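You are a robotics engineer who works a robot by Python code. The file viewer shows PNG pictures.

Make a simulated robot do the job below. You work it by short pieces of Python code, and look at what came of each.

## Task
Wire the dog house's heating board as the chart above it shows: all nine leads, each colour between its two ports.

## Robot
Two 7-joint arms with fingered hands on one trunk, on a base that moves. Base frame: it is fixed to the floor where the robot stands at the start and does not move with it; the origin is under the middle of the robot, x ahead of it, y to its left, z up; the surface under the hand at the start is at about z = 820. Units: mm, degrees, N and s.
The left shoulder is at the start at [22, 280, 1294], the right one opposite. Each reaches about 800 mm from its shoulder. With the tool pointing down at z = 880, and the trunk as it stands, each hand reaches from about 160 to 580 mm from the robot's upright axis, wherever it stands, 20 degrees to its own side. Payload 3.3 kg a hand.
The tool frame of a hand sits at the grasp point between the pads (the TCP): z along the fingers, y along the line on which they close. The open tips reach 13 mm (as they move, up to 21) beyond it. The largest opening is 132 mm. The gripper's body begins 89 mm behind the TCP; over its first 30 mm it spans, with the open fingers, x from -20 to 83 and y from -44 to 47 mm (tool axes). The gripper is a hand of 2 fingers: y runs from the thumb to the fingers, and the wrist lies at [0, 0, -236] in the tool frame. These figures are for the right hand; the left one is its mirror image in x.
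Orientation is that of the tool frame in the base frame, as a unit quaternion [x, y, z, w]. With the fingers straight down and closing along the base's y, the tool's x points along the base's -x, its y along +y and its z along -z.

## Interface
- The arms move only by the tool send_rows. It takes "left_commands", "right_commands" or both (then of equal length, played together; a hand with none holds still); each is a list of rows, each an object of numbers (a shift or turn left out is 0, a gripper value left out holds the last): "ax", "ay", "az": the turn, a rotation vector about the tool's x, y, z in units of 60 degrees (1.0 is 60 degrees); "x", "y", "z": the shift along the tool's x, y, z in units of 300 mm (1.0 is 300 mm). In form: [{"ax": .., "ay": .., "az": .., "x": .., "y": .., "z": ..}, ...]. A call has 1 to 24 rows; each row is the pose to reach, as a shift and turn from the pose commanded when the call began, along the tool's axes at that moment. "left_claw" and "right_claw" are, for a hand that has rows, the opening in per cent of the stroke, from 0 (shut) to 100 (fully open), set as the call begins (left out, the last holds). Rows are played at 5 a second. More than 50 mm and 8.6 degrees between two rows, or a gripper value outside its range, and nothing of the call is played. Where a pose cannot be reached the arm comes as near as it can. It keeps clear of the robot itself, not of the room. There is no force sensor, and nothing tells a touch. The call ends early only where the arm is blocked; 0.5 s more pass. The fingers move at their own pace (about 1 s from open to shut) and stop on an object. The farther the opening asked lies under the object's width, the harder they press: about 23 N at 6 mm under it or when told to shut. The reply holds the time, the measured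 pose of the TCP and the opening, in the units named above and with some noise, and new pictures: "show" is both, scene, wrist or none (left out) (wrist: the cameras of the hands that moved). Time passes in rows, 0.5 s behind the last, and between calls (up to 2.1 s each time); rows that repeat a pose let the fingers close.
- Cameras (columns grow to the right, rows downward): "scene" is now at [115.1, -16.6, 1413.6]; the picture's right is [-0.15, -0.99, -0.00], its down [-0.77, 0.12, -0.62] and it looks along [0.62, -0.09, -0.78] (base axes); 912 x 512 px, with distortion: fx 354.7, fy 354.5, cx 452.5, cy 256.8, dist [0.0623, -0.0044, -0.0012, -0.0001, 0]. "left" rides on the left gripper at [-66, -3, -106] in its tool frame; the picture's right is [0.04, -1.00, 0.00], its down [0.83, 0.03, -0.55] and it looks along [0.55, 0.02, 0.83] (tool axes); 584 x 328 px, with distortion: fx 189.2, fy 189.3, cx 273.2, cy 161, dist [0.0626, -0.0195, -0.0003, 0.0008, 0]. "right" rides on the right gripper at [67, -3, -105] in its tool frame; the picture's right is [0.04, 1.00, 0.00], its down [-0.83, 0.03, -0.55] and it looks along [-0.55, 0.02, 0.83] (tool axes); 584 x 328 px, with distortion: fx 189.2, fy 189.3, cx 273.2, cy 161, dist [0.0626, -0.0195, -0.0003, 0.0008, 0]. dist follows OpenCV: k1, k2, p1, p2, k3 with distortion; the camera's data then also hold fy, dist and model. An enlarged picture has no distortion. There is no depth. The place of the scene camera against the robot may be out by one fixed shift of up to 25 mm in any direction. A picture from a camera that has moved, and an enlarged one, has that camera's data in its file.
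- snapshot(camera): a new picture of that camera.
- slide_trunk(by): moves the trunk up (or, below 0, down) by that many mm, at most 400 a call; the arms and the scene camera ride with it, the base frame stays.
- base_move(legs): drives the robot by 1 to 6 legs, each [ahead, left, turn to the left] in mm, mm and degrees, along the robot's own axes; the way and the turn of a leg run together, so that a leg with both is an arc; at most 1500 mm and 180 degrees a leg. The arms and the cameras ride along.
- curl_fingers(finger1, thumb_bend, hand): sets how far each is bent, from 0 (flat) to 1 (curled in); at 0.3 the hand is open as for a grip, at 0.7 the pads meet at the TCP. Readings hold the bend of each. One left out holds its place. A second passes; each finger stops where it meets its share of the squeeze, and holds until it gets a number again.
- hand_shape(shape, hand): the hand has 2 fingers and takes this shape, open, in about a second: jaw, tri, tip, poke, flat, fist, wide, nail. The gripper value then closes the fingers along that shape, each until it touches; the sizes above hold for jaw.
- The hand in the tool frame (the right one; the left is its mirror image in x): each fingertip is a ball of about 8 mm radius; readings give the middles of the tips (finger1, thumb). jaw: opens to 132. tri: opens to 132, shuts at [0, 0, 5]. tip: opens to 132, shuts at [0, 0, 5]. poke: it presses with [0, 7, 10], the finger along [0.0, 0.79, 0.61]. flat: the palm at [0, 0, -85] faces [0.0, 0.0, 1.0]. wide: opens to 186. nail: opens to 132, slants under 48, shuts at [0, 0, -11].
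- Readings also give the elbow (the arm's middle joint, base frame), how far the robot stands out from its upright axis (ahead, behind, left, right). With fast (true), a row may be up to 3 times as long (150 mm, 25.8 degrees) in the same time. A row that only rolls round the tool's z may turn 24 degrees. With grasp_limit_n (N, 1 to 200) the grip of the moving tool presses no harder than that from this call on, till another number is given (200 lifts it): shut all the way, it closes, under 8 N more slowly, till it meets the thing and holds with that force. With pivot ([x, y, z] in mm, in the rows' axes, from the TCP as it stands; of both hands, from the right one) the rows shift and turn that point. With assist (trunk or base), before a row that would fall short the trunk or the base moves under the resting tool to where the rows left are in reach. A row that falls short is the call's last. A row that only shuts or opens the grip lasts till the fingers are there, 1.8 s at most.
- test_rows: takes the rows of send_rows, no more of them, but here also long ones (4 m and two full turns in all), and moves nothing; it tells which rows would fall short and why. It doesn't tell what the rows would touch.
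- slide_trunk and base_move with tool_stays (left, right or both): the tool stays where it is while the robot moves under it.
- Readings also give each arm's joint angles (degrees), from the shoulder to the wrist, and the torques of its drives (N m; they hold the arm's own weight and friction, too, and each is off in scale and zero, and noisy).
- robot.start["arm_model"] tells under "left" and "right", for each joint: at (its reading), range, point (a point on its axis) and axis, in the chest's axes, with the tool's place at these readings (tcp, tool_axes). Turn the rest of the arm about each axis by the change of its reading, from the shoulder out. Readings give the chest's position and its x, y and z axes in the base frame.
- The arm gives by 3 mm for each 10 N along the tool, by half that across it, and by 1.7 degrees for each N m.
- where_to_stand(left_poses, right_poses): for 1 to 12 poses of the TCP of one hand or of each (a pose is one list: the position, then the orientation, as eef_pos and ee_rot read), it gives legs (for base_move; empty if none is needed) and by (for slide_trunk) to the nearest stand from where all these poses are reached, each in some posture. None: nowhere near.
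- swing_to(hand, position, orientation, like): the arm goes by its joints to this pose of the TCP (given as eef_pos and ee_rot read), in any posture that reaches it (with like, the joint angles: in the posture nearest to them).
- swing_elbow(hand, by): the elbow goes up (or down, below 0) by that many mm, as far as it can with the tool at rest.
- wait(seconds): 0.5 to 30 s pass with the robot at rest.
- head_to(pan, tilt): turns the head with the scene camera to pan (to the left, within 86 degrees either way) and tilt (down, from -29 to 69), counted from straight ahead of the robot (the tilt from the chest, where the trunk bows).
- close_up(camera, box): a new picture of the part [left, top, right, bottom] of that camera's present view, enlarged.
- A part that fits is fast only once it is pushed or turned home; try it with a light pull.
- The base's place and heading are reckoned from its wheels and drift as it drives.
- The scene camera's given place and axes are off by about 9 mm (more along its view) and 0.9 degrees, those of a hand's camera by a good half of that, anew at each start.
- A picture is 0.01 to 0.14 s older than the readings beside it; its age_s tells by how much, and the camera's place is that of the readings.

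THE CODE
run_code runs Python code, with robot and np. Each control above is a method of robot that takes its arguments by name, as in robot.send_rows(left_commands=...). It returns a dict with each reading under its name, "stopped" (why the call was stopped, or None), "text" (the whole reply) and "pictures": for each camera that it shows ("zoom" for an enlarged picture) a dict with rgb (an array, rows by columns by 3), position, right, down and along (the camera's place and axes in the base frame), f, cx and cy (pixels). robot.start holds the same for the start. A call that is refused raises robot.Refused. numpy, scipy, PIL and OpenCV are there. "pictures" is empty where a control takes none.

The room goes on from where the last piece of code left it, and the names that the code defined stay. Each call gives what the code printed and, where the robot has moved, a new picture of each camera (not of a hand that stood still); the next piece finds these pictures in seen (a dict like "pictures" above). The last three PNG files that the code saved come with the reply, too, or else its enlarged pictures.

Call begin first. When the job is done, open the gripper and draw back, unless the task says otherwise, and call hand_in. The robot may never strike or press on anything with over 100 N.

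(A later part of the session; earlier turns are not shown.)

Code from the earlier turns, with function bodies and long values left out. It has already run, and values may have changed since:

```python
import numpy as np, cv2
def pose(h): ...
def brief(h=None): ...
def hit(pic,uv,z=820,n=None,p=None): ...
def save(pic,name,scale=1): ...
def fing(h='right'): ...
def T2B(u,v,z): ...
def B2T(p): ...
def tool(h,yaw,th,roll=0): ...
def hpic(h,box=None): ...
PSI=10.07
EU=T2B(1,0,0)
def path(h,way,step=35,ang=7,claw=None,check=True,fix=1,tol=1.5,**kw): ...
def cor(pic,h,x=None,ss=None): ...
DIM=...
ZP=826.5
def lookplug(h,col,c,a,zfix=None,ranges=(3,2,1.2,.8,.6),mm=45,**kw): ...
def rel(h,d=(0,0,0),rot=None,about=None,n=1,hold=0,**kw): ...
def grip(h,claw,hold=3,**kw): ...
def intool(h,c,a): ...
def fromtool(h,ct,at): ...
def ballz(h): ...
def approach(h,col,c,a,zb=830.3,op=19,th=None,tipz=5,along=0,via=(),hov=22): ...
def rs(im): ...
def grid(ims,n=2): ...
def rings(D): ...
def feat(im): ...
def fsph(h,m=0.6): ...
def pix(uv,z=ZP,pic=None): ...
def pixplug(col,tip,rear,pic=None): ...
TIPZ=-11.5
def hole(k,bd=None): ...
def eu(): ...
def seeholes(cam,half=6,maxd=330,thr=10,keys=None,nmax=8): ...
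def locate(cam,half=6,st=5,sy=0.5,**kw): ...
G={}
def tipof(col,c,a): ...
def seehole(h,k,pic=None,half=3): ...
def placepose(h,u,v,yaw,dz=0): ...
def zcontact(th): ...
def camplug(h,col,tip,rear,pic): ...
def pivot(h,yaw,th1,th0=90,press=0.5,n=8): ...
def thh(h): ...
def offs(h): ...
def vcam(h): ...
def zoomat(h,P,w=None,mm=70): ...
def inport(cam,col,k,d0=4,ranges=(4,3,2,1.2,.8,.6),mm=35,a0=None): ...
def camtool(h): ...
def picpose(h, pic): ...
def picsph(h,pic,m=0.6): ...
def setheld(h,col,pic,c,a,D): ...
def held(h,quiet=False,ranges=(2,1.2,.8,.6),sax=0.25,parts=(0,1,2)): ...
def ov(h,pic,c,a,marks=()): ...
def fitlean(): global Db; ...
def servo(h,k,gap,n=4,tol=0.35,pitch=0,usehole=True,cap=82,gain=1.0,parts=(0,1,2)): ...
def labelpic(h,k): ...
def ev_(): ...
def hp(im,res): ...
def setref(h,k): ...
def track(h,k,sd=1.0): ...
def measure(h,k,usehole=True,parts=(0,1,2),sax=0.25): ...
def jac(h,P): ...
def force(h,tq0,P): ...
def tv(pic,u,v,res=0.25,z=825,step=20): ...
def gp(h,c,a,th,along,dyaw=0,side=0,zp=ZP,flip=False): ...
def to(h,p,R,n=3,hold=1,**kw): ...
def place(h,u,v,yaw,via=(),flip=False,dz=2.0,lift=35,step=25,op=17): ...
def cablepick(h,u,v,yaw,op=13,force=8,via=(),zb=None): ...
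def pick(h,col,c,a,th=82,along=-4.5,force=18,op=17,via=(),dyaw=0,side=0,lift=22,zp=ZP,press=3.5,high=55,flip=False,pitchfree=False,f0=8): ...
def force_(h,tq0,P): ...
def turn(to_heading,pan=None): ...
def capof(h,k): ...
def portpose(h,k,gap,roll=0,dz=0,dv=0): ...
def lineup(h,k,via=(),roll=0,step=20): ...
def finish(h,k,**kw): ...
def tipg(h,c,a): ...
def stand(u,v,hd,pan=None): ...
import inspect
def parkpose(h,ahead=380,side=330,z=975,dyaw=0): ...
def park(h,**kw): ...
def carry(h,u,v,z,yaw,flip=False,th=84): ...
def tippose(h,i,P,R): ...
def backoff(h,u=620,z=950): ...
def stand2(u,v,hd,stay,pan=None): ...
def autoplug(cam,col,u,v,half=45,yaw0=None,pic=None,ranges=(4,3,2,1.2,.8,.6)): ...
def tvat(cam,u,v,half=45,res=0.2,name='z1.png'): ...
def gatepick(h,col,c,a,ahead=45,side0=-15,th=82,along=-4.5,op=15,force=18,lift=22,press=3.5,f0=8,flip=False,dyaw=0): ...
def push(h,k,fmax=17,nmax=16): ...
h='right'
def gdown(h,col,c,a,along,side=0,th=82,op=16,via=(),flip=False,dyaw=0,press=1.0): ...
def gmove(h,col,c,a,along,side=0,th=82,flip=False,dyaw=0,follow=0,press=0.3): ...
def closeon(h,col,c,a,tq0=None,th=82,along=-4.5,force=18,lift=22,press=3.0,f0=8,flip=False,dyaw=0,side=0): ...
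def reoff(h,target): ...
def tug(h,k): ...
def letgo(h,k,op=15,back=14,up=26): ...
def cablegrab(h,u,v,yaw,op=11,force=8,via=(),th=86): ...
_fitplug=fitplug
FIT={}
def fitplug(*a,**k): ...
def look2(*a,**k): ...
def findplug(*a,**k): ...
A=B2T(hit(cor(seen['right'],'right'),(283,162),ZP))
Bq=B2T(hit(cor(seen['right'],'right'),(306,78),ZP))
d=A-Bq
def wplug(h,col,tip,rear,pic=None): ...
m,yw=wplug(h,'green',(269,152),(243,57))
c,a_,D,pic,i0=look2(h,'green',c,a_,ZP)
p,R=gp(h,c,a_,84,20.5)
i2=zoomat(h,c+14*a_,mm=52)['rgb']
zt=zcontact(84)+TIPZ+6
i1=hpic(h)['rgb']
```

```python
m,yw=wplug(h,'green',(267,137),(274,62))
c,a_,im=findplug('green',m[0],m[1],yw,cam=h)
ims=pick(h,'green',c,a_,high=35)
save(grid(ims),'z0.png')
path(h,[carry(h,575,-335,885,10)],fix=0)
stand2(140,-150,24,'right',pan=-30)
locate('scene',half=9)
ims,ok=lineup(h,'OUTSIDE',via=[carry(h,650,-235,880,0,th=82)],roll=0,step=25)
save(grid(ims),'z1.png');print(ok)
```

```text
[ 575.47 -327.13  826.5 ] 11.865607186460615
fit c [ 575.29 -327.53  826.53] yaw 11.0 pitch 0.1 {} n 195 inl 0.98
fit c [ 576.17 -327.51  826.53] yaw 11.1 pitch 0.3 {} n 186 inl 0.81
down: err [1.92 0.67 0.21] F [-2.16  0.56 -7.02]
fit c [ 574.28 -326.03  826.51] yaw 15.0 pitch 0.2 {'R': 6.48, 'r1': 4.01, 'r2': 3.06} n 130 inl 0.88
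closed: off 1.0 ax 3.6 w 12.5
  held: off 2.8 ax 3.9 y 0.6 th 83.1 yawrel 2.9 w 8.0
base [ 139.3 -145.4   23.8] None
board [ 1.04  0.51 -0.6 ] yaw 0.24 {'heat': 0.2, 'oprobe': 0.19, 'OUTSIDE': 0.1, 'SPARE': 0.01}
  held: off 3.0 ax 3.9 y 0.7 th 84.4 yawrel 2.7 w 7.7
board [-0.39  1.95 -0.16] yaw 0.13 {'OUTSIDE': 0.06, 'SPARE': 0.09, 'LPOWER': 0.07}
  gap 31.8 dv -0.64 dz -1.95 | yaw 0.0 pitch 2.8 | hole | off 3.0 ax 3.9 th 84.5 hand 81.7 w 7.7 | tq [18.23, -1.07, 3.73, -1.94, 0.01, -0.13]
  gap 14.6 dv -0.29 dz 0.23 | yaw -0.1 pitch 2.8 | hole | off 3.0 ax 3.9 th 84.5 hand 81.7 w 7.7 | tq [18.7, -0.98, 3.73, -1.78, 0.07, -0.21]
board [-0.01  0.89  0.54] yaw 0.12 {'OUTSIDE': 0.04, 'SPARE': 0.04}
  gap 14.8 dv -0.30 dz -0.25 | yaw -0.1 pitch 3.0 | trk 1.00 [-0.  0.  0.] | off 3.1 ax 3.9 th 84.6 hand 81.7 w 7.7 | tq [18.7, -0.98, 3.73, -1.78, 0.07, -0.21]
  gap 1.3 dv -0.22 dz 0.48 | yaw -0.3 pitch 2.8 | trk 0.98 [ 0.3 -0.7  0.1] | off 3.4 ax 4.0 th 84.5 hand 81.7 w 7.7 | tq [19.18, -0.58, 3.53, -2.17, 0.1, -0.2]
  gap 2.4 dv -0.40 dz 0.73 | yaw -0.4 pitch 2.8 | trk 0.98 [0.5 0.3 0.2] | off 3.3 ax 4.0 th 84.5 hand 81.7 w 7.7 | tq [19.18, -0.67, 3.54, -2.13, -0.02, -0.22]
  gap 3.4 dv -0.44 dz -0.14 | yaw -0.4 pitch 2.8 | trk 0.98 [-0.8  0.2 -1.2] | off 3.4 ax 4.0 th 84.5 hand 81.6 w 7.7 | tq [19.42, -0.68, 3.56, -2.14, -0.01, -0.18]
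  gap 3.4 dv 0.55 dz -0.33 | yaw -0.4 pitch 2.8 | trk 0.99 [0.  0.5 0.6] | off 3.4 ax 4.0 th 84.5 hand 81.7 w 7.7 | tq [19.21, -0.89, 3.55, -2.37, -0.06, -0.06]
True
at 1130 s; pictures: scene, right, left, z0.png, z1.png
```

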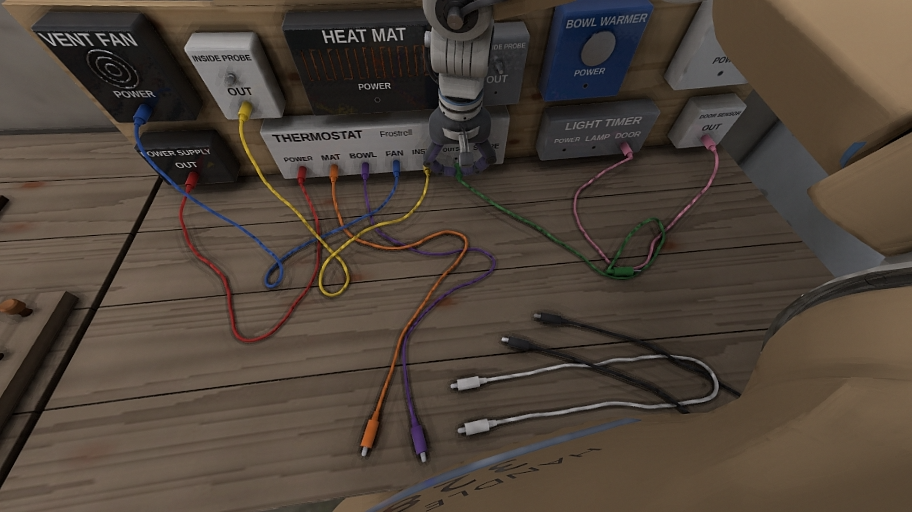

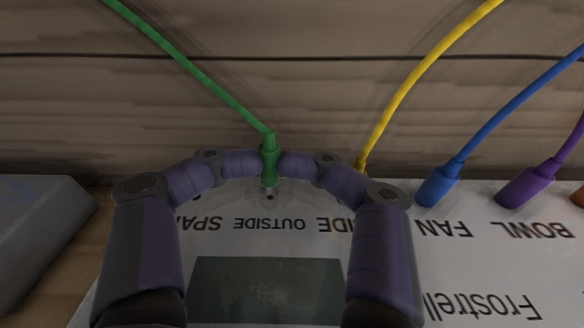

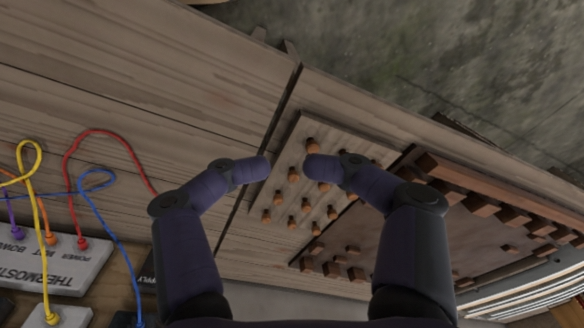

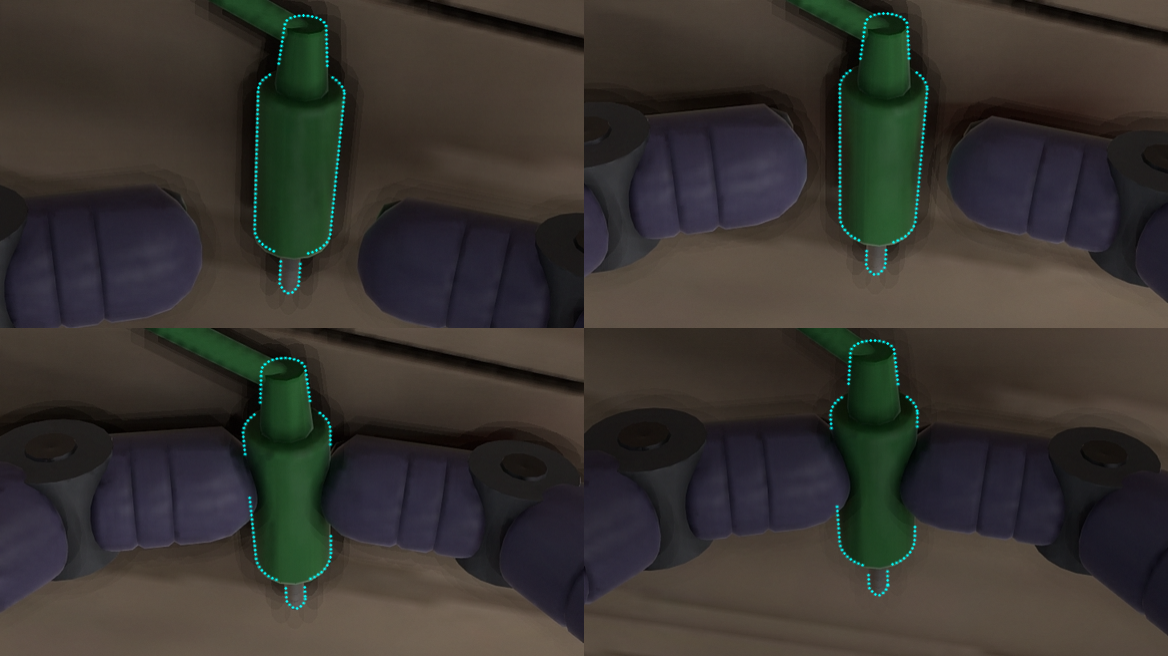

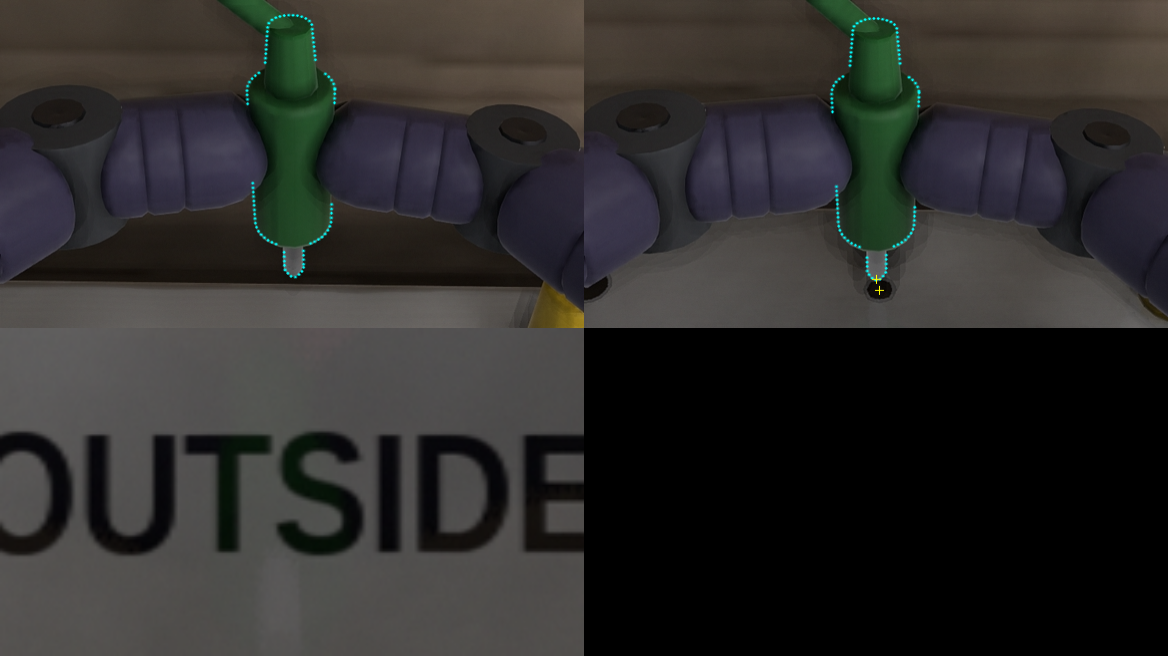

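```python
finish(h,'OUTSIDE')
```

```text
gap 3.4 dv 0.53 dz -0.32 | yaw -0.4 pitch 2.8 | trk 0.99 [-0. -0. -0.] | off 3.4 ax 4.0 th 84.5 hand 81.7 w 7.7 | tq [19.21, -0.89, 3.55, -2.37, -0.06, -0.06]
  gap 1.7 dv -0.23 dz -0.00 | yaw -0.4 pitch 3.1 | trk 0.99 [ 0.4  0.4 -0. ] | off 3.5 ax 4.1 th 84.7 hand 81.7 w 7.7 | tq [18.59, -0.57, 3.37, -2.58, 0.13, -0.11]
      F [ 1.08  0.34 -1.86]
  gap -1.6 dv -0.40 dz 0.14 | yaw -0.4 pitch 2.7 | trk 0.98 [ 0.1 -0.8  0.6] | off 3.5 ax 4.1 th 84.4 hand 81.7 w 7.7 | tq [18.58, -1.31, 3.33, -2.7, 0.1, -0.07]
      F [ 0.89  0.45 -1.87]
  gap -3.2 dv -0.12 dz 0.28 | yaw -0.6 pitch 1.8 | trk 0.94 [-0.1 -0.7 -0.5] | off 3.5 ax 4.1 th 83.5 hand 81.7 w 7.7 | tq [18.78, -0.8, 3.52, -2.5, 0.22, -0.25]
      F [ 1.48  0.5  -1.55]
  gap -5.3 dv -0.10 dz 0.36 | yaw -0.5 pitch 2.7 | trk 0.96 [-0.6  1.1 -0.6] | off 3.8 ax 4.0 th 84.4 hand 81.8 w 7.7 | tq [20.33, -0.87, 3.24, -4.16, 0.5, -1.17]
      F [ 5.61  0.38 -1.13]
  gap -8.7 dv -0.18 dz 0.26 | yaw -0.4 pitch 3.0 | trk 0.96 [-0.4 -0.1  1.5] | off 3.9 ax 3.9 th 84.7 hand 81.7 w 7.7 | tq [21.09, -0.33, 3.11, -4.16, 0.6, -1.38]
      F [ 6.47  0.15 -0.66]
  gap -9.1 dv -0.25 dz 0.19 | yaw -0.5 pitch 4.0 | trk 0.98 [ 0.  0. -0.] | off 4.0 ax 3.8 th 85.7 hand 81.7 w 7.7 | tq [20.73, -0.47, 2.72, -5.81, 1.18, -1.94]
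      F [10.8   1.03 -3.8 ]
  gap -10.1 dv -0.19 dz 0.30 | yaw -0.6 pitch 3.6 | trk 0.96 [ 1.2 -0.4 -0.7] | off 3.9 ax 3.6 th 85.4 hand 81.7 w 8.2 | tq [21.9, -0.37, 2.77, -7.02, 1.31, -2.42]
      F [12.67  0.8  -2.31]
  gap -10.7 dv -0.13 dz 0.33 | yaw -1.2 pitch 3.5 | trk 0.97 [-0.2  0.5 -0.6] | off 4.2 ax 3.5 th 85.4 hand 81.9 w 8.3 | tq [23.15, -0.37, 3.2, -7.6, 2.27, -3.17]
      F [16.7   2.45 -2.77]
  gap -11.2 dv -0.12 dz 0.36 | yaw -1.2 pitch 4.2 | trk 0.97 [-1.   0.4  1.4] | off 4.3 ax 3.3 th 86.1 hand 81.9 w 8.4 | tq [23.76, -0.16, 3.12, -8.62, 2.77, -3.84]
      F [20.42  2.97 -3.57]
  gap -15.4 dv -0.03 dz 0.19 | yaw -1.0 pitch 3.7 | trk 0.93 [ 1.9 -0.3 -1. ] | off 4.2 ax 3.3 th 85.4 hand 81.7 w 8.4 | tq [22.68, 0.09, 2.57, -8.24, 2.02, -3.17]
      F [17.02  1.38 -3.39]
  gap -16.1 dv -0.10 dz 0.31 | yaw -0.8 pitch 5.0 | trk 0.96 [-1.  -1.2  0.8] | off 5.1 ax 2.8 th 86.8 hand 81.9 w 8.5 | tq [23.85, 0.42, 2.15, -10.12, 2.66, -4.39]
      F [23.09  1.4  -4.22]
  gap -15.0 dv -0.09 dz 0.10 | yaw -0.8 pitch 3.0 | trk 0.98 [ 0.1  0.7 -0.5] | off 3.9 ax 3.3 th 84.5 hand 81.4 w 8.2 | tq [17.04, -1.28, 3.44, -0.32, -0.08, 0.93]
tug F -3.5 moved 1.1
SEATED OUTSIDE
at 1143 s; pictures: scene, right, z1.png
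```

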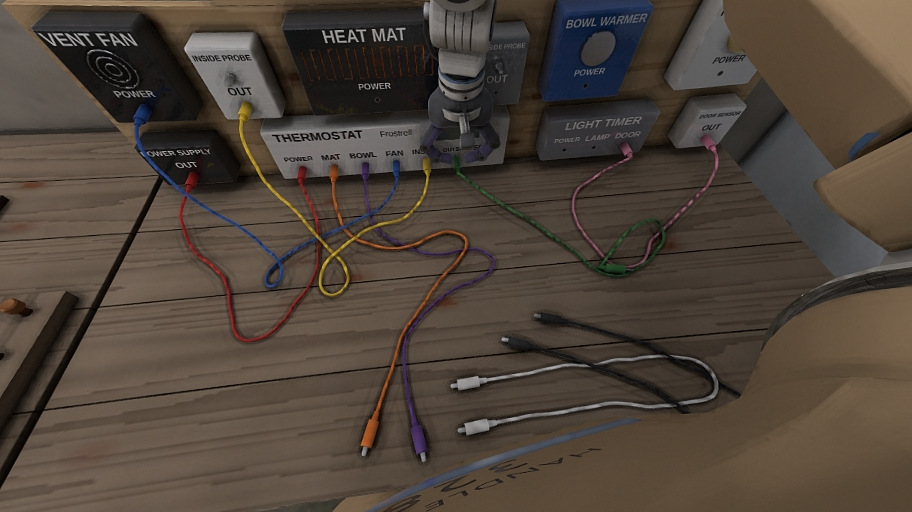

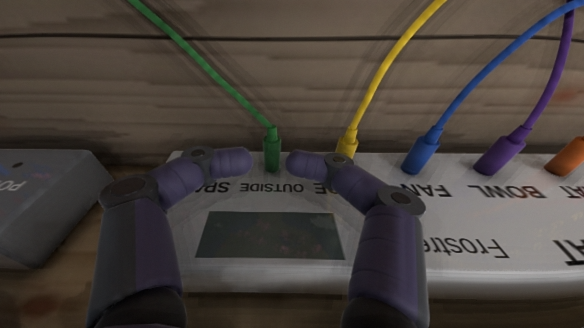

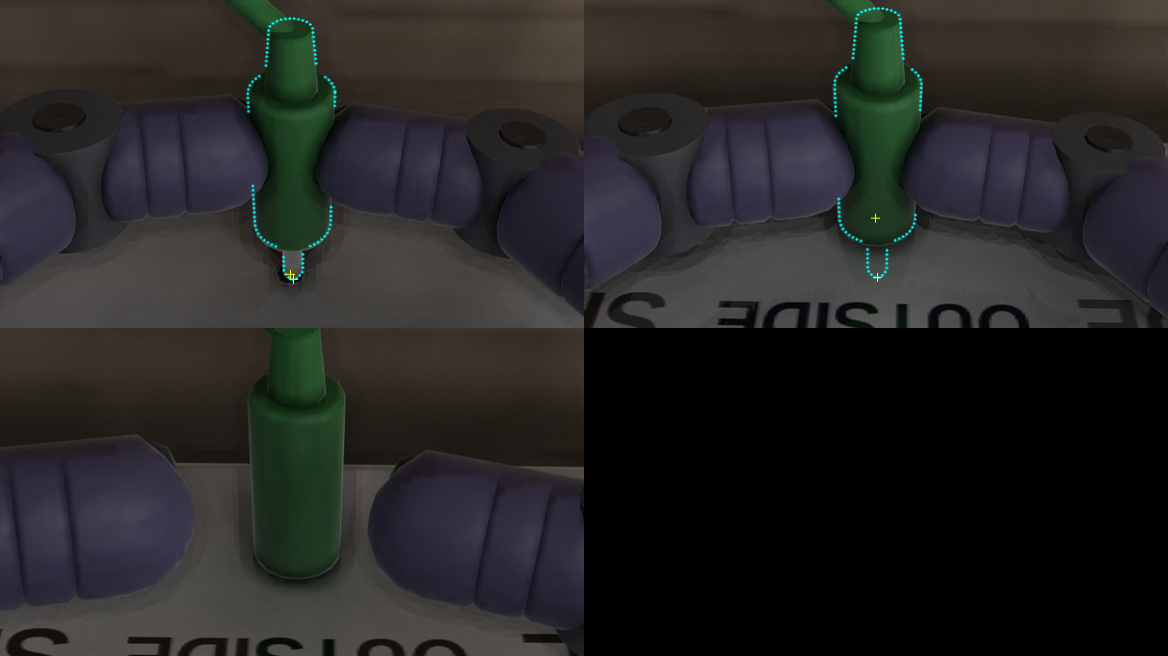

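```python
p0,R0=pose(h);path(h,[(p0-45*EU+[0,0,15],R0),(T2B(590,-300,950),tool(h,PSI,82))],fix=0)
stand(130,-185,6,pan=-25)
locate('scene',half=9)
path(h,[(T2B(600,-490,905),tool(h,PSI+0,84))],claw=40,fix=0);rel(h,hold=1)
save(zoomat(h,T2B(565,-490,835),mm=110),'z0.png',1.6)
path(h,[(T2B(640,-600,960),tool(h,PSI+0,84))],fix=0)
save(zoomat('scene',T2B(565,-490,835),mm=100),'z1.png')
```

```text
base [ 132.6 -184.4    6. ] None
board [ 1.64  3.94 -0.79] yaw 0.38 {'oprobe': 0.11, 'heat': 0.1, 'warmer': 0.04, 'SPARE': 0.02, 'LPOWER': 0.03, 'LLAMP': 0.1, 'lamp': 0.22}
at 1151 s; pictures: scene, right, left, z0.png, z1.png
```

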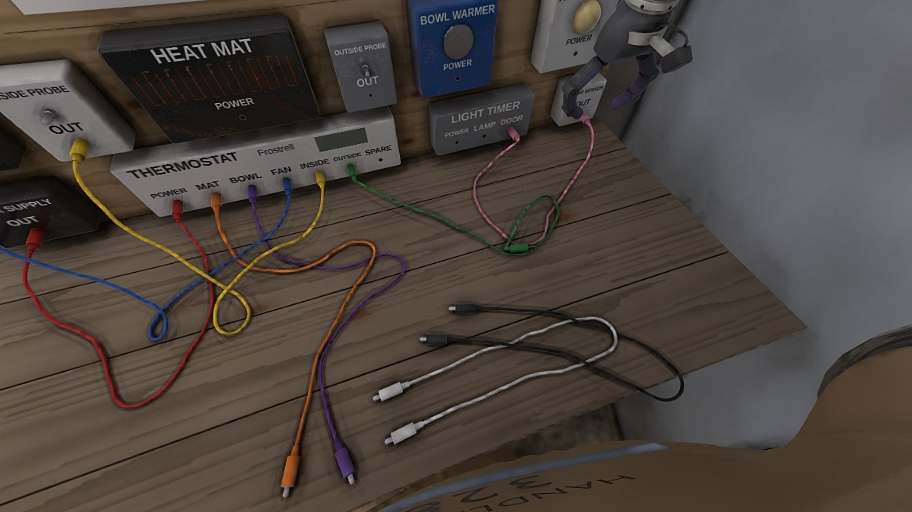

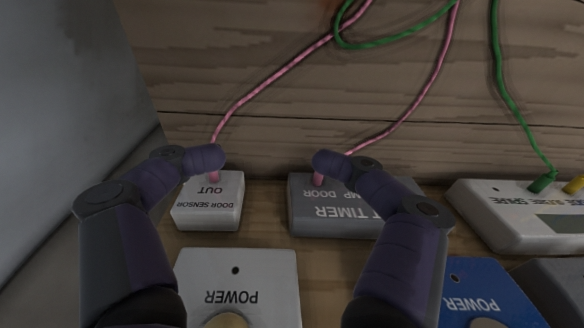

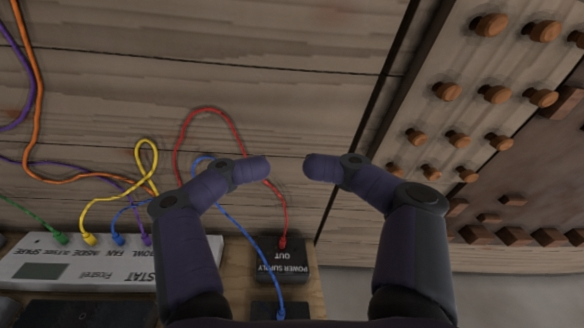

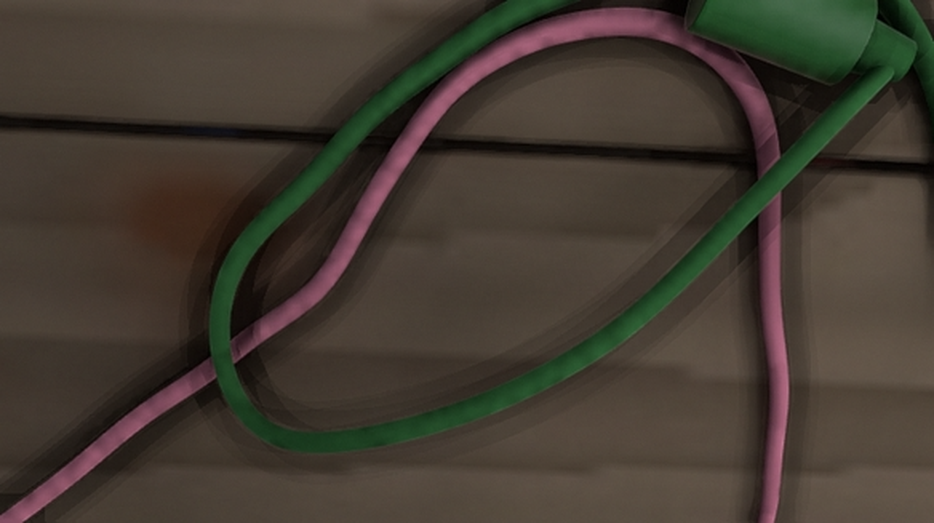

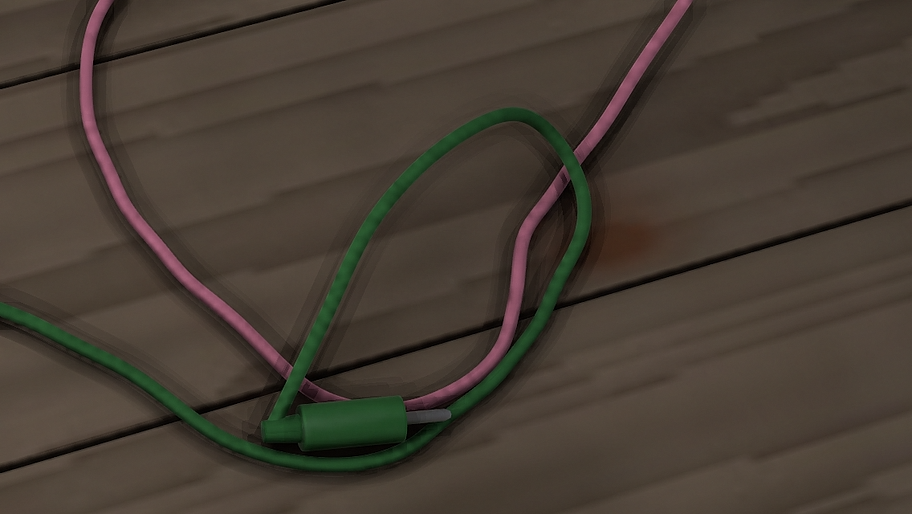

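```python
c,a_,im=findplug('black',423,-267,69)
c2,a2,im2=findplug('black',455,-319,68)
path(h,[carry(h,500,-400,940,30)],claw=28,fix=0)
ims=pick(h,'black',c,a_,op=15,along=-4.0)
save(grid(ims),'z1.png');brief(h)
```

```text
fit c [ 423.21 -266.82  826.5 ] yaw 69.1 pitch 0.0 {} n 218 inl 0.91
fit c [ 454.69 -319.85  826.5 ] yaw 72.3 pitch -0.0 {} n 197 inl 0.94
fit c [ 422.89 -265.19  826.51] yaw 69.5 pitch 0.1 {} n 128 inl 0.98
down: err [-0.5  -0.74 -1.39] F [ 0.43  1.41 -9.64]
fit c [ 421.16 -267.46  826.5 ] yaw 69.2 pitch 0.0 {'R': 6.56, 'r1': 4.31, 'r2': 2.56} n 84 inl 0.87
closed: off -0.3 ax 0.1 w 12.9
  held: off 0.0 ax 0.2 y 0.2 th 73.5 yawrel -0.5 w 8.5
right pos [461.8, -188.6, 837.2] rot [-0.639, 0.766, 0.047, 0.051] w 8.5 J [106.5, 12.3, -118.9, 127.6, -55.3, -9.1, 46.5] elb [547.4, -381.1, 1241.7]
t 1161.3 stopped None chest [171.6, -155.9, 1179.8] xyh [162.8, -158.4, 16.2]
at 1161 s; pictures: scene, right, z1.png
```

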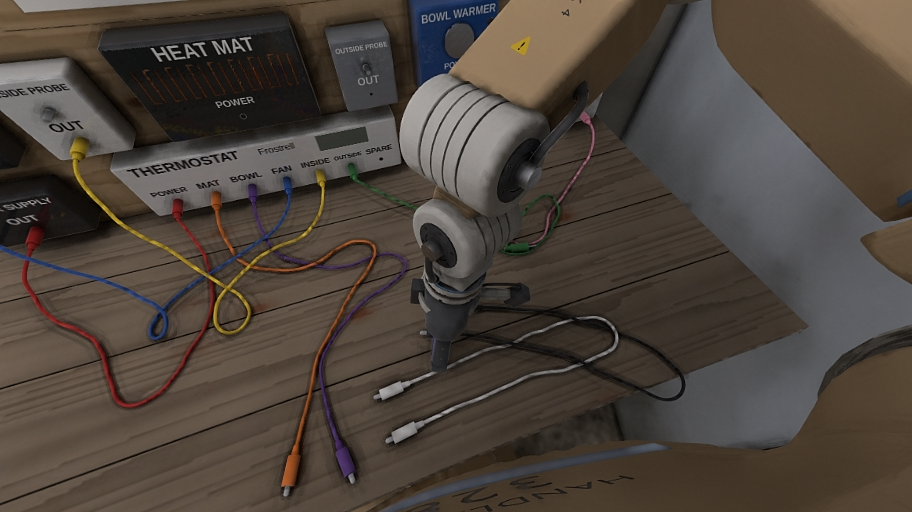

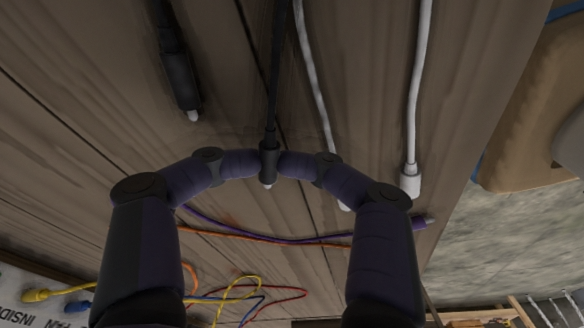

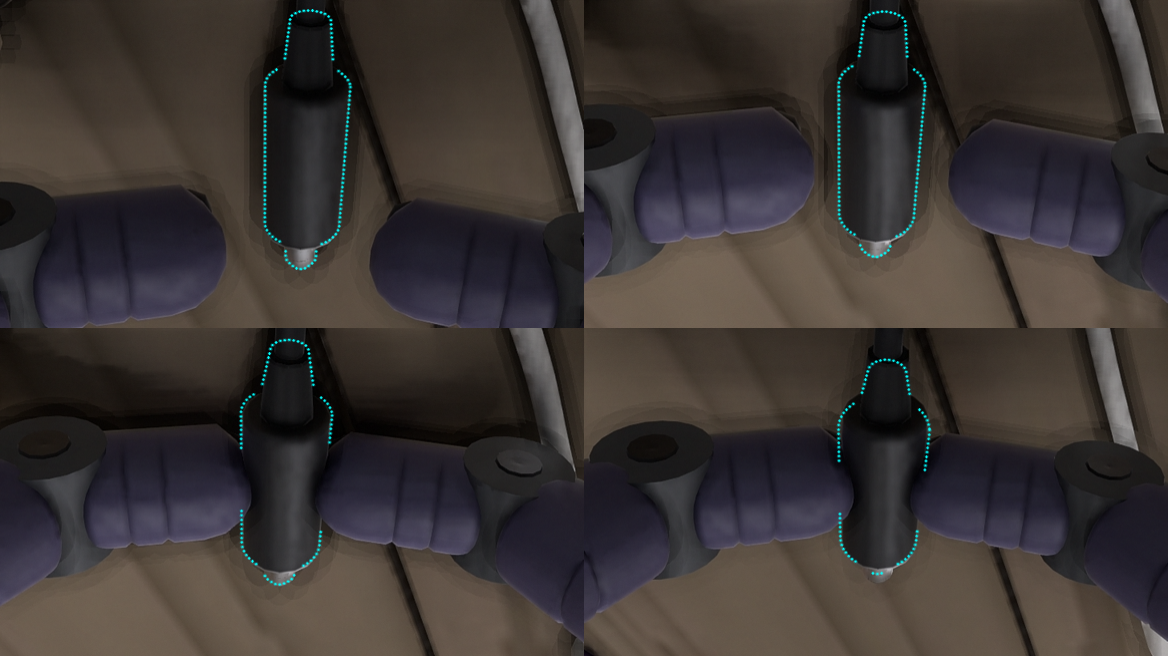

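```python
path(h,[carry(h,470,-255,900,45),carry(h,540,-265,910,15)],step=22,fix=0);rel(h,hold=1)
def resetheld(h,off,ax,th=82.5,R=6.5):
    g=G[h];s=1 if h=='right' else -1;at=np.array([-s*np.sin(np.radians(th)),0,np.cos(np.radians(th))]);n=np.cross(at,[0,1,0]);n*=np.sign(n[2])
    g['at']=at;g['ct']=np.array([0,0,TIPZ])+off*n+ax*at;g['ax']=ax;g['D']=dict(DIM[g['col']],R=R)
print(G[h]['at'])
ims=[]
for ax in [0.5,2.0,3.5]:
    resetheld(h,ax,ax);c,a,pic=held(h,ranges=(3,2,1.2,.8,.6));print(FIT);ims.append(ov(h,pic,c,a))
save(grid(ims),'z1.png')
```

```text
[-0.96 -0.01  0.28]
  held: off 0.1 ax 0.6 y 0.3 th 73.7 yawrel -0.2 w 8.4
{'n': 102, 'inl': 0.65}
  held: off 1.3 ax 2.0 y 0.4 th 75.5 yawrel -0.2 w 8.4
{'n': 102, 'inl': 0.75}
  held: off 2.6 ax 3.4 y 0.4 th 77.0 yawrel -0.2 w 8.4
{'n': 103, 'inl': 0.67}
at 1164 s; pictures: scene, right, z1.png
```

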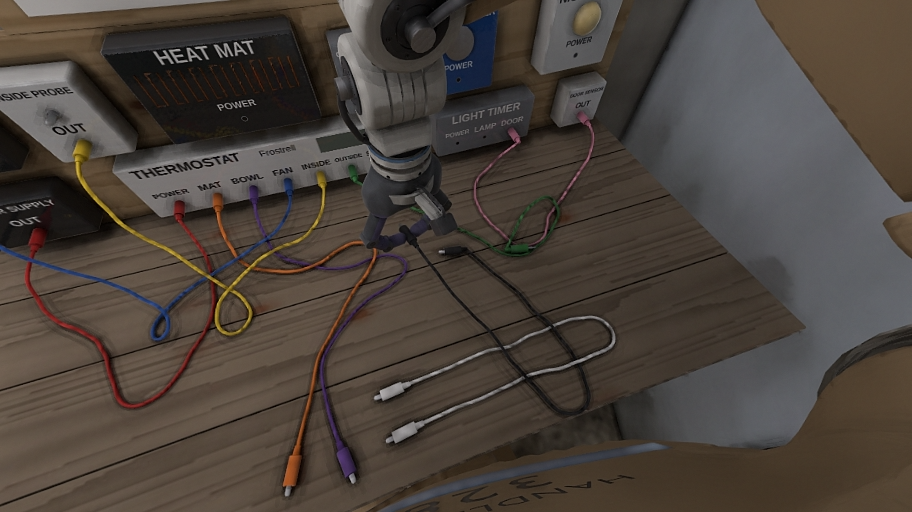

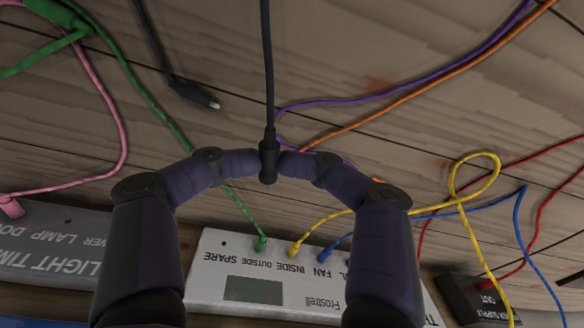

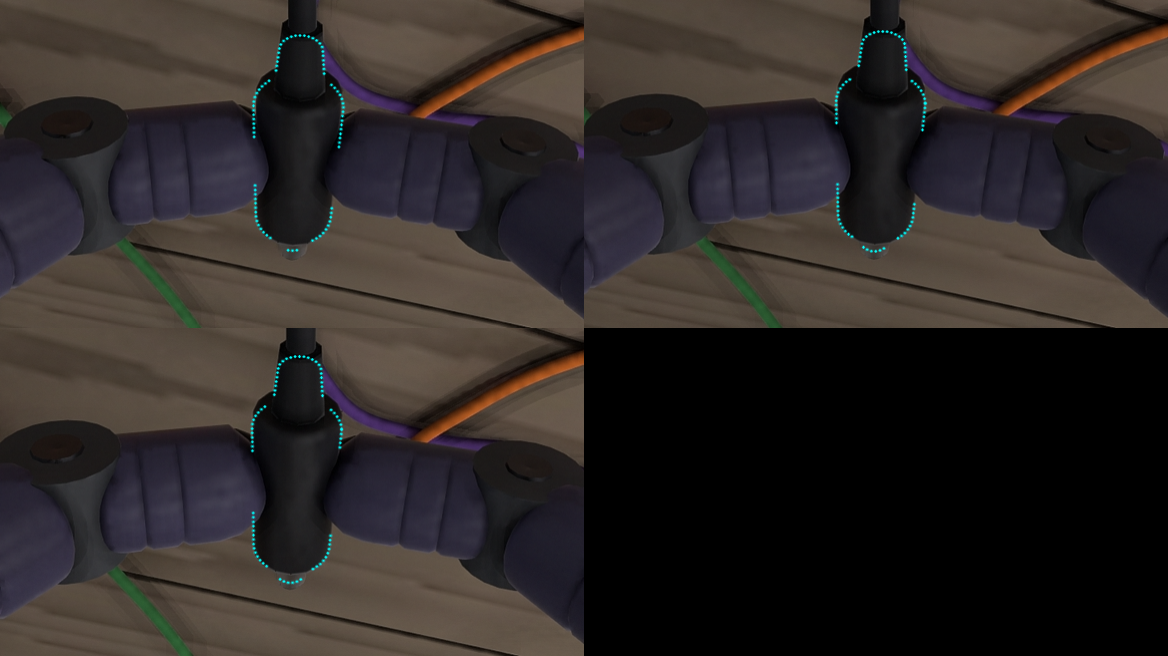

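```python
save(np.clip(pic['rgb'].astype(float)*2.5,0,255).astype(np.uint8),'z0.png',2)
```

```text
at 1164 s; pictures: z0.png
```

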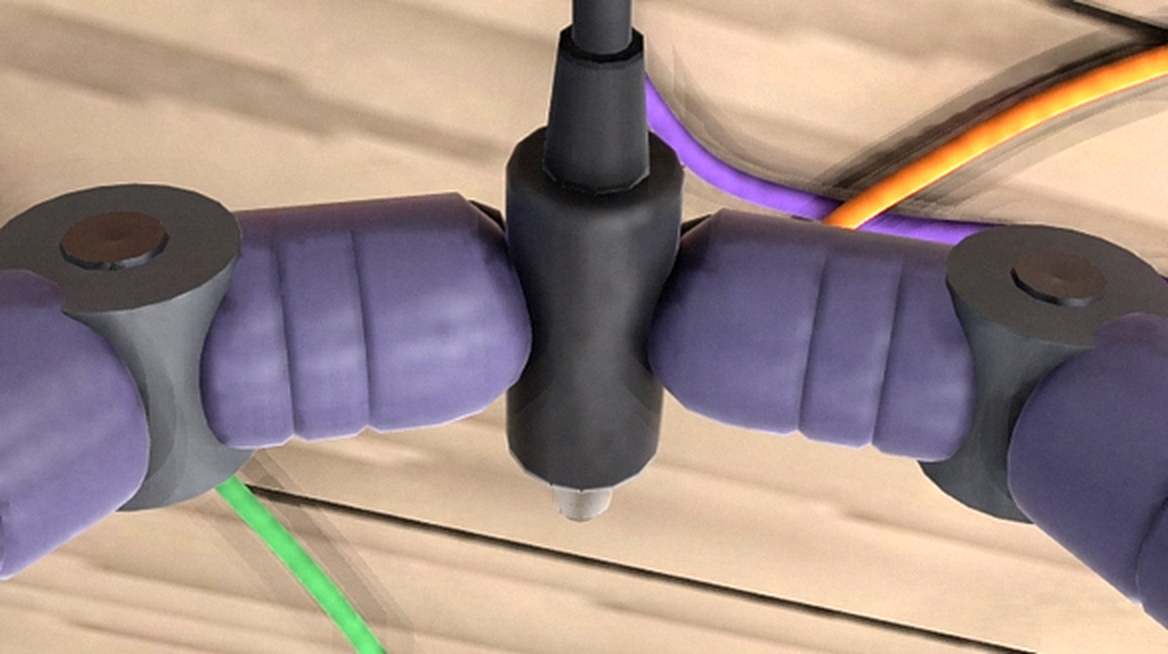

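```python
src=inspect.getsource(_fitplug).replace("def fitplug(","def _fitplug(")
src=src.replace("""                k2=m+4""","""                if D.get('mode')==1:
                    dl=F_[:,3]-col[3];pl=np.exp(-.5*(((F_[:,:3]-col[:3])**2).sum(1)/(0.03*np.exp(np.clip(-dl,0,2)*1.5))**2+(np.clip(dl,0,None)/0.55)**2))
                if D.get('mode')==2:
                    dl=F_[:,3]-col[3];pl=np.exp(-.5*(((F_[:,:3]-col[:3])**2).sum(1)/0.028**2+(np.clip(-dl,0,None)/1.2)**2))
                k2=m+4""")
FITSRC=src;exec(src)
DIM['black']['mode']=1;DIM['white']['mode']=2
ims=[]
for ax in [0.5,2.0,3.5]:
    resetheld(h,ax,ax);c,a,pic=held(h,ranges=(3,2,1.2,.8,.6));print(FIT);ims.append(ov(h,pic,c,a))
save(grid(ims),'z1.png')
```

```text
held: off 2.2 ax 1.1 y 0.4 th 82.8 yawrel -0.1 w 8.4
{'n': 114, 'inl': 0.93}
  held: off 3.9 ax 2.2 y 0.4 th 85.0 yawrel -0.2 w 8.4
{'n': 116, 'inl': 0.95}
  held: off 5.3 ax 3.1 y 0.4 th 86.7 yawrel -0.2 w 8.4
{'n': 119, 'inl': 0.93}
at 1164 s; pictures: z1.png
```

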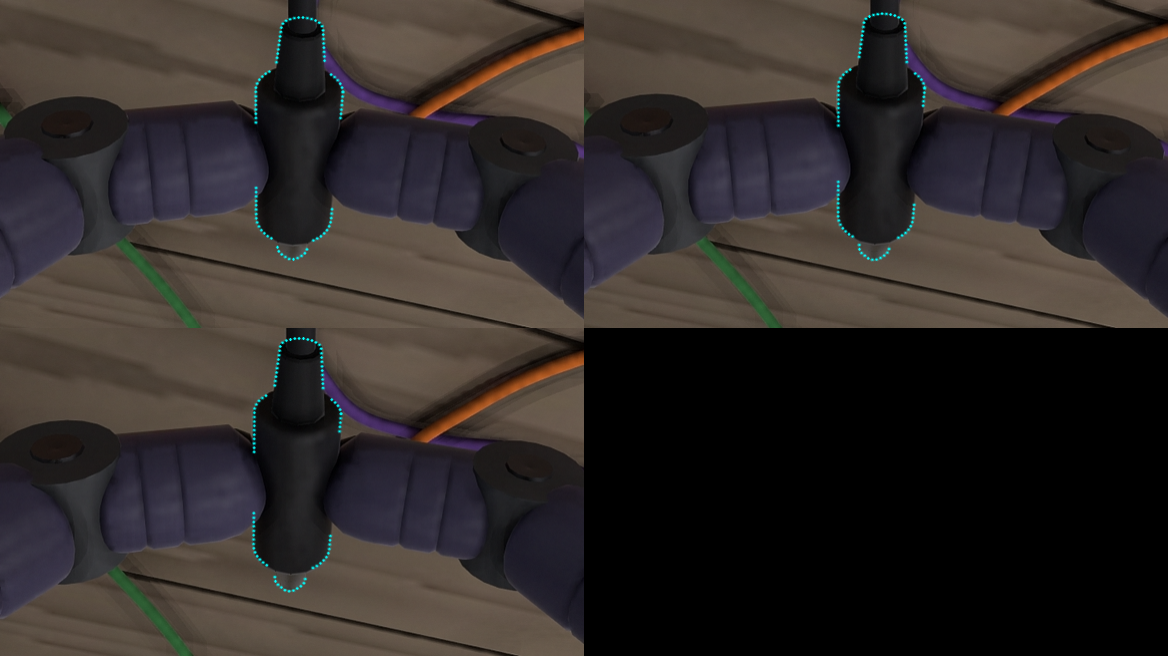

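```python
resetheld(h,2.8,1.2,83);held(h)
stand2(140,-165,18,'right',pan=-28)
locate('scene',half=9)
ims,ok=lineup(h,'SPARE',via=[(T2B(640,-275,890),tool(h,PSI,81,15))],roll=22,step=22)
save(grid(ims),'z1.png');print(ok)
```

```text
held: off 3.0 ax 1.6 y 0.4 th 83.9 yawrel -0.2 w 8.4
base [ 137.6 -168.3   17.9] None
board [ 1.03  1.82 -0.61] yaw 0.26 {'heat': 0.08, 'SPARE': 0.11, 'LPOWER': 0.09, 'LLAMP': 0.13}
  held: off 3.2 ax 1.6 y 0.4 th 83.9 yawrel 0.5 w 7.9
board [0.71 1.28 0.47] yaw 0.03 {'SPARE': 0.04, 'LPOWER': 0.03}
  gap 31.7 dv -0.88 dz 1.90 | yaw 0.7 pitch 3.5 | hole | off 3.1 ax 1.5 th 83.9 hand 66.3 w 7.9 | tq [17.04, -1.11, 4.56, -1.29, 0.81, 0.03]
  gap 14.9 dv 0.71 dz -0.01 | yaw 0.2 pitch 3.2 | hole | off 3.4 ax 1.6 th 83.8 hand 66.3 w 7.9 | tq [18.23, -1.52, 4.46, -1.72, 0.68, 0.09]
board [0.73 2.28 1.39] yaw 0.03 {'SPARE': 0.0}
  gap 15.0 dv 0.70 dz 0.02 | yaw 0.2 pitch 3.2 | trk 1.00 [ 0.  0. -0.] | off 3.4 ax 1.6 th 83.8 hand 66.3 w 7.9 | tq [18.23, -1.52, 4.46, -1.72, 0.68, 0.09]
  gap 2.0 dv 1.00 dz -2.03 | yaw 0.6 pitch 3.2 | trk 0.97 [-0.9 -1.3 -0.5] | off 3.5 ax 1.6 th 83.8 hand 66.3 w 7.9 | tq [18.55, -0.86, 4.41, -1.29, 0.83, -0.07]
  gap 2.4 dv -0.75 dz 0.66 | yaw 0.5 pitch 3.4 | trk 0.96 [ 1.   0.4 -0.2] | off 3.6 ax 1.7 th 83.9 hand 66.3 w 7.9 | tq [18.01, -1.1, 4.46, -1.23, 0.85, -0.08]
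  gap 2.6 dv -0.53 dz -0.01 | yaw 0.5 pitch 3.3 | trk 0.97 [ 0.3 -0.8 -0.4] | off 3.6 ax 1.7 th 83.9 hand 66.3 w 7.9 | tq [18.58, -0.82, 4.42, -1.4, 0.72, 0.03]
  gap 2.6 dv -0.46 dz -0.08 | yaw 0.5 pitch 3.4 | trk 0.97 [ 0.1 -0.1 -0. ] | off 3.6 ax 1.7 th 84.0 hand 66.3 w 7.9 | tq [18.0, -1.29, 4.3, -1.64, 0.8, 0.03]
True
at 1175 s; pictures: scene, right, left, z1.png
```

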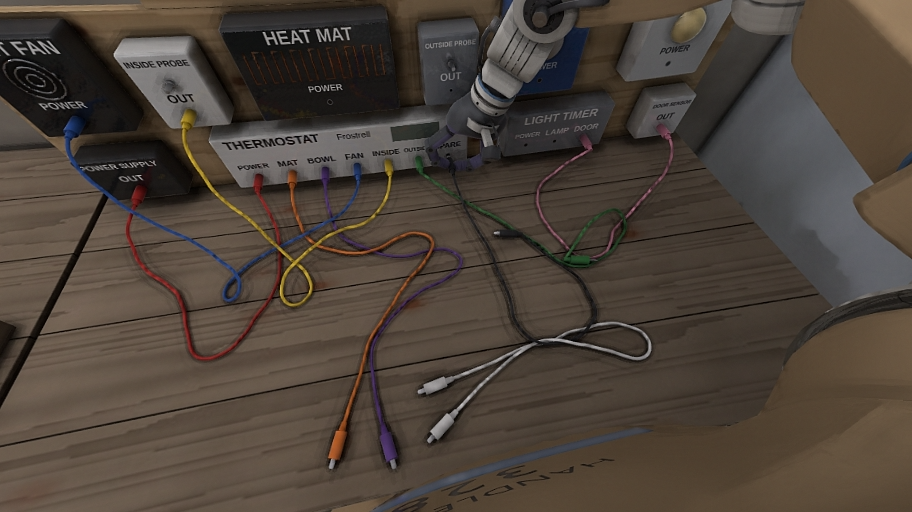

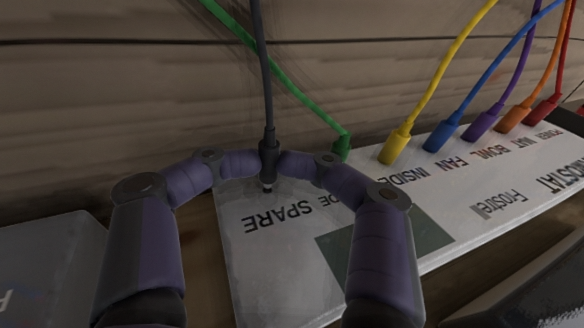

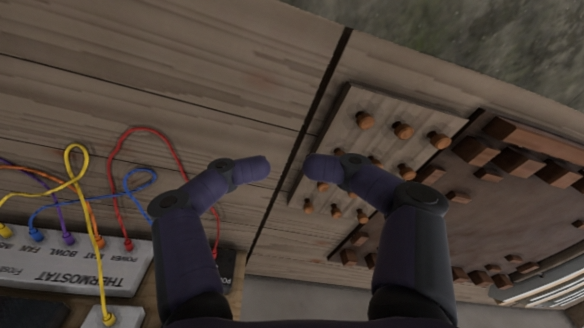

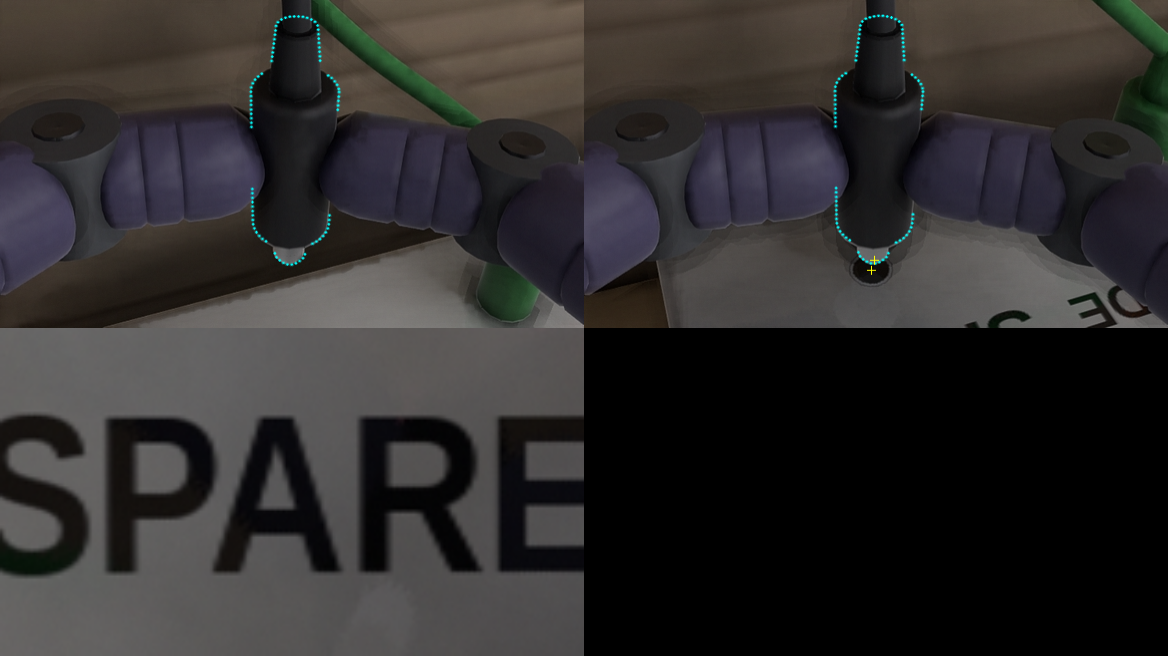

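```python
finish(h,'SPARE')
```

```text
gap 2.6 dv -0.44 dz -0.07 | yaw 0.5 pitch 3.4 | trk 0.98 [ 0.  0. -0.] | off 3.6 ax 1.7 th 84.0 hand 66.3 w 7.9 | tq [18.0, -1.29, 4.3, -1.64, 0.8, 0.03]
  gap 0.2 dv 0.77 dz 0.06 | yaw 0.4 pitch 3.4 | trk 0.97 [-0.2  0.5  0.8] | off 3.7 ax 1.8 th 84.0 hand 66.3 w 7.9 | tq [18.17, -1.53, 4.23, -1.99, 0.77, 0.12]
      F [-0.24 -0.04  0.16]
  gap -1.2 dv -0.39 dz 0.24 | yaw 2.1 pitch 3.7 | trk 0.95 [-1.6  1.5 -0.5] | off 3.9 ax 1.7 th 83.7 hand 66.3 w 7.7 | tq [18.05, -1.11, 4.24, -2.08, 0.92, -0.37]
      F [ 1.97  0.14 -1.01]
  gap -3.5 dv -0.36 dz 0.48 | yaw 0.8 pitch 3.4 | trk 0.95 [ 1.  -0.2 -1.1] | off 3.7 ax 1.6 th 83.9 hand 66.3 w 7.7 | tq [19.3, -0.89, 4.46, -3.36, 1.38, -0.77]
      F [ 4.36  0.14 -0.46]
  gap -5.1 dv -0.51 dz 0.47 | yaw -0.5 pitch 6.3 | trk 0.98 [ 0.2 -0.6  1.3] | off 4.1 ax 1.5 th 87.0 hand 66.3 w 7.6 | tq [20.25, -0.7, 4.74, -4.41, 1.99, -1.47]
      F [ 8.46  0.87 -1.34]
  gap -5.9 dv -0.40 dz 0.48 | yaw -1.3 pitch 6.1 | trk 0.98 [-0.3  0.3  0.4] | off 4.3 ax 1.5 th 87.1 hand 66.3 w 7.8 | tq [21.25, -0.95, 5.1, -5.84, 2.45, -1.76]
      F [10.69  1.38 -0.96]
  gap -6.9 dv -0.64 dz 0.53 | yaw -0.9 pitch 6.0 | trk 0.97 [-0.1  0.1 -0.2] | off 4.4 ax 1.4 th 86.9 hand 66.4 w 7.7 | tq [22.06, -0.71, 5.06, -7.0, 2.9, -2.39]
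      F [14.14  1.61 -1.89]
  gap -10.2 dv -0.73 dz 0.10 | yaw 0.4 pitch 4.5 | trk 0.96 [-0.5 -0.5 -1.2] | off 3.8 ax 1.3 th 85.0 hand 66.4 w 7.7 | tq [22.03, -0.13, 4.78, -5.4, 2.41, -2.1]
      F [11.16  0.22 -0.4 ]
  gap -11.0 dv -0.63 dz 0.23 | yaw -0.3 pitch 3.5 | trk 0.95 [1.5 0.5 0.4] | off 3.7 ax 1.1 th 84.4 hand 66.5 w 7.9 | tq [21.97, -0.36, 4.61, -8.17, 3.1, -3.01]
      F [17.37  1.42 -3.76]
  gap -10.1 dv -0.44 dz -0.03 | yaw 0.6 pitch 1.6 | trk 0.96 [-0.5 -0.5  0.2] | off 3.3 ax 1.6 th 82.1 hand 66.3 w 8.0 | tq [17.65, -0.68, 3.54, -1.2, 0.16, 0.16]
tug F -1.9 moved 0.9
SEATED SPARE
at 1186 s; pictures: scene, right, z1.png
```

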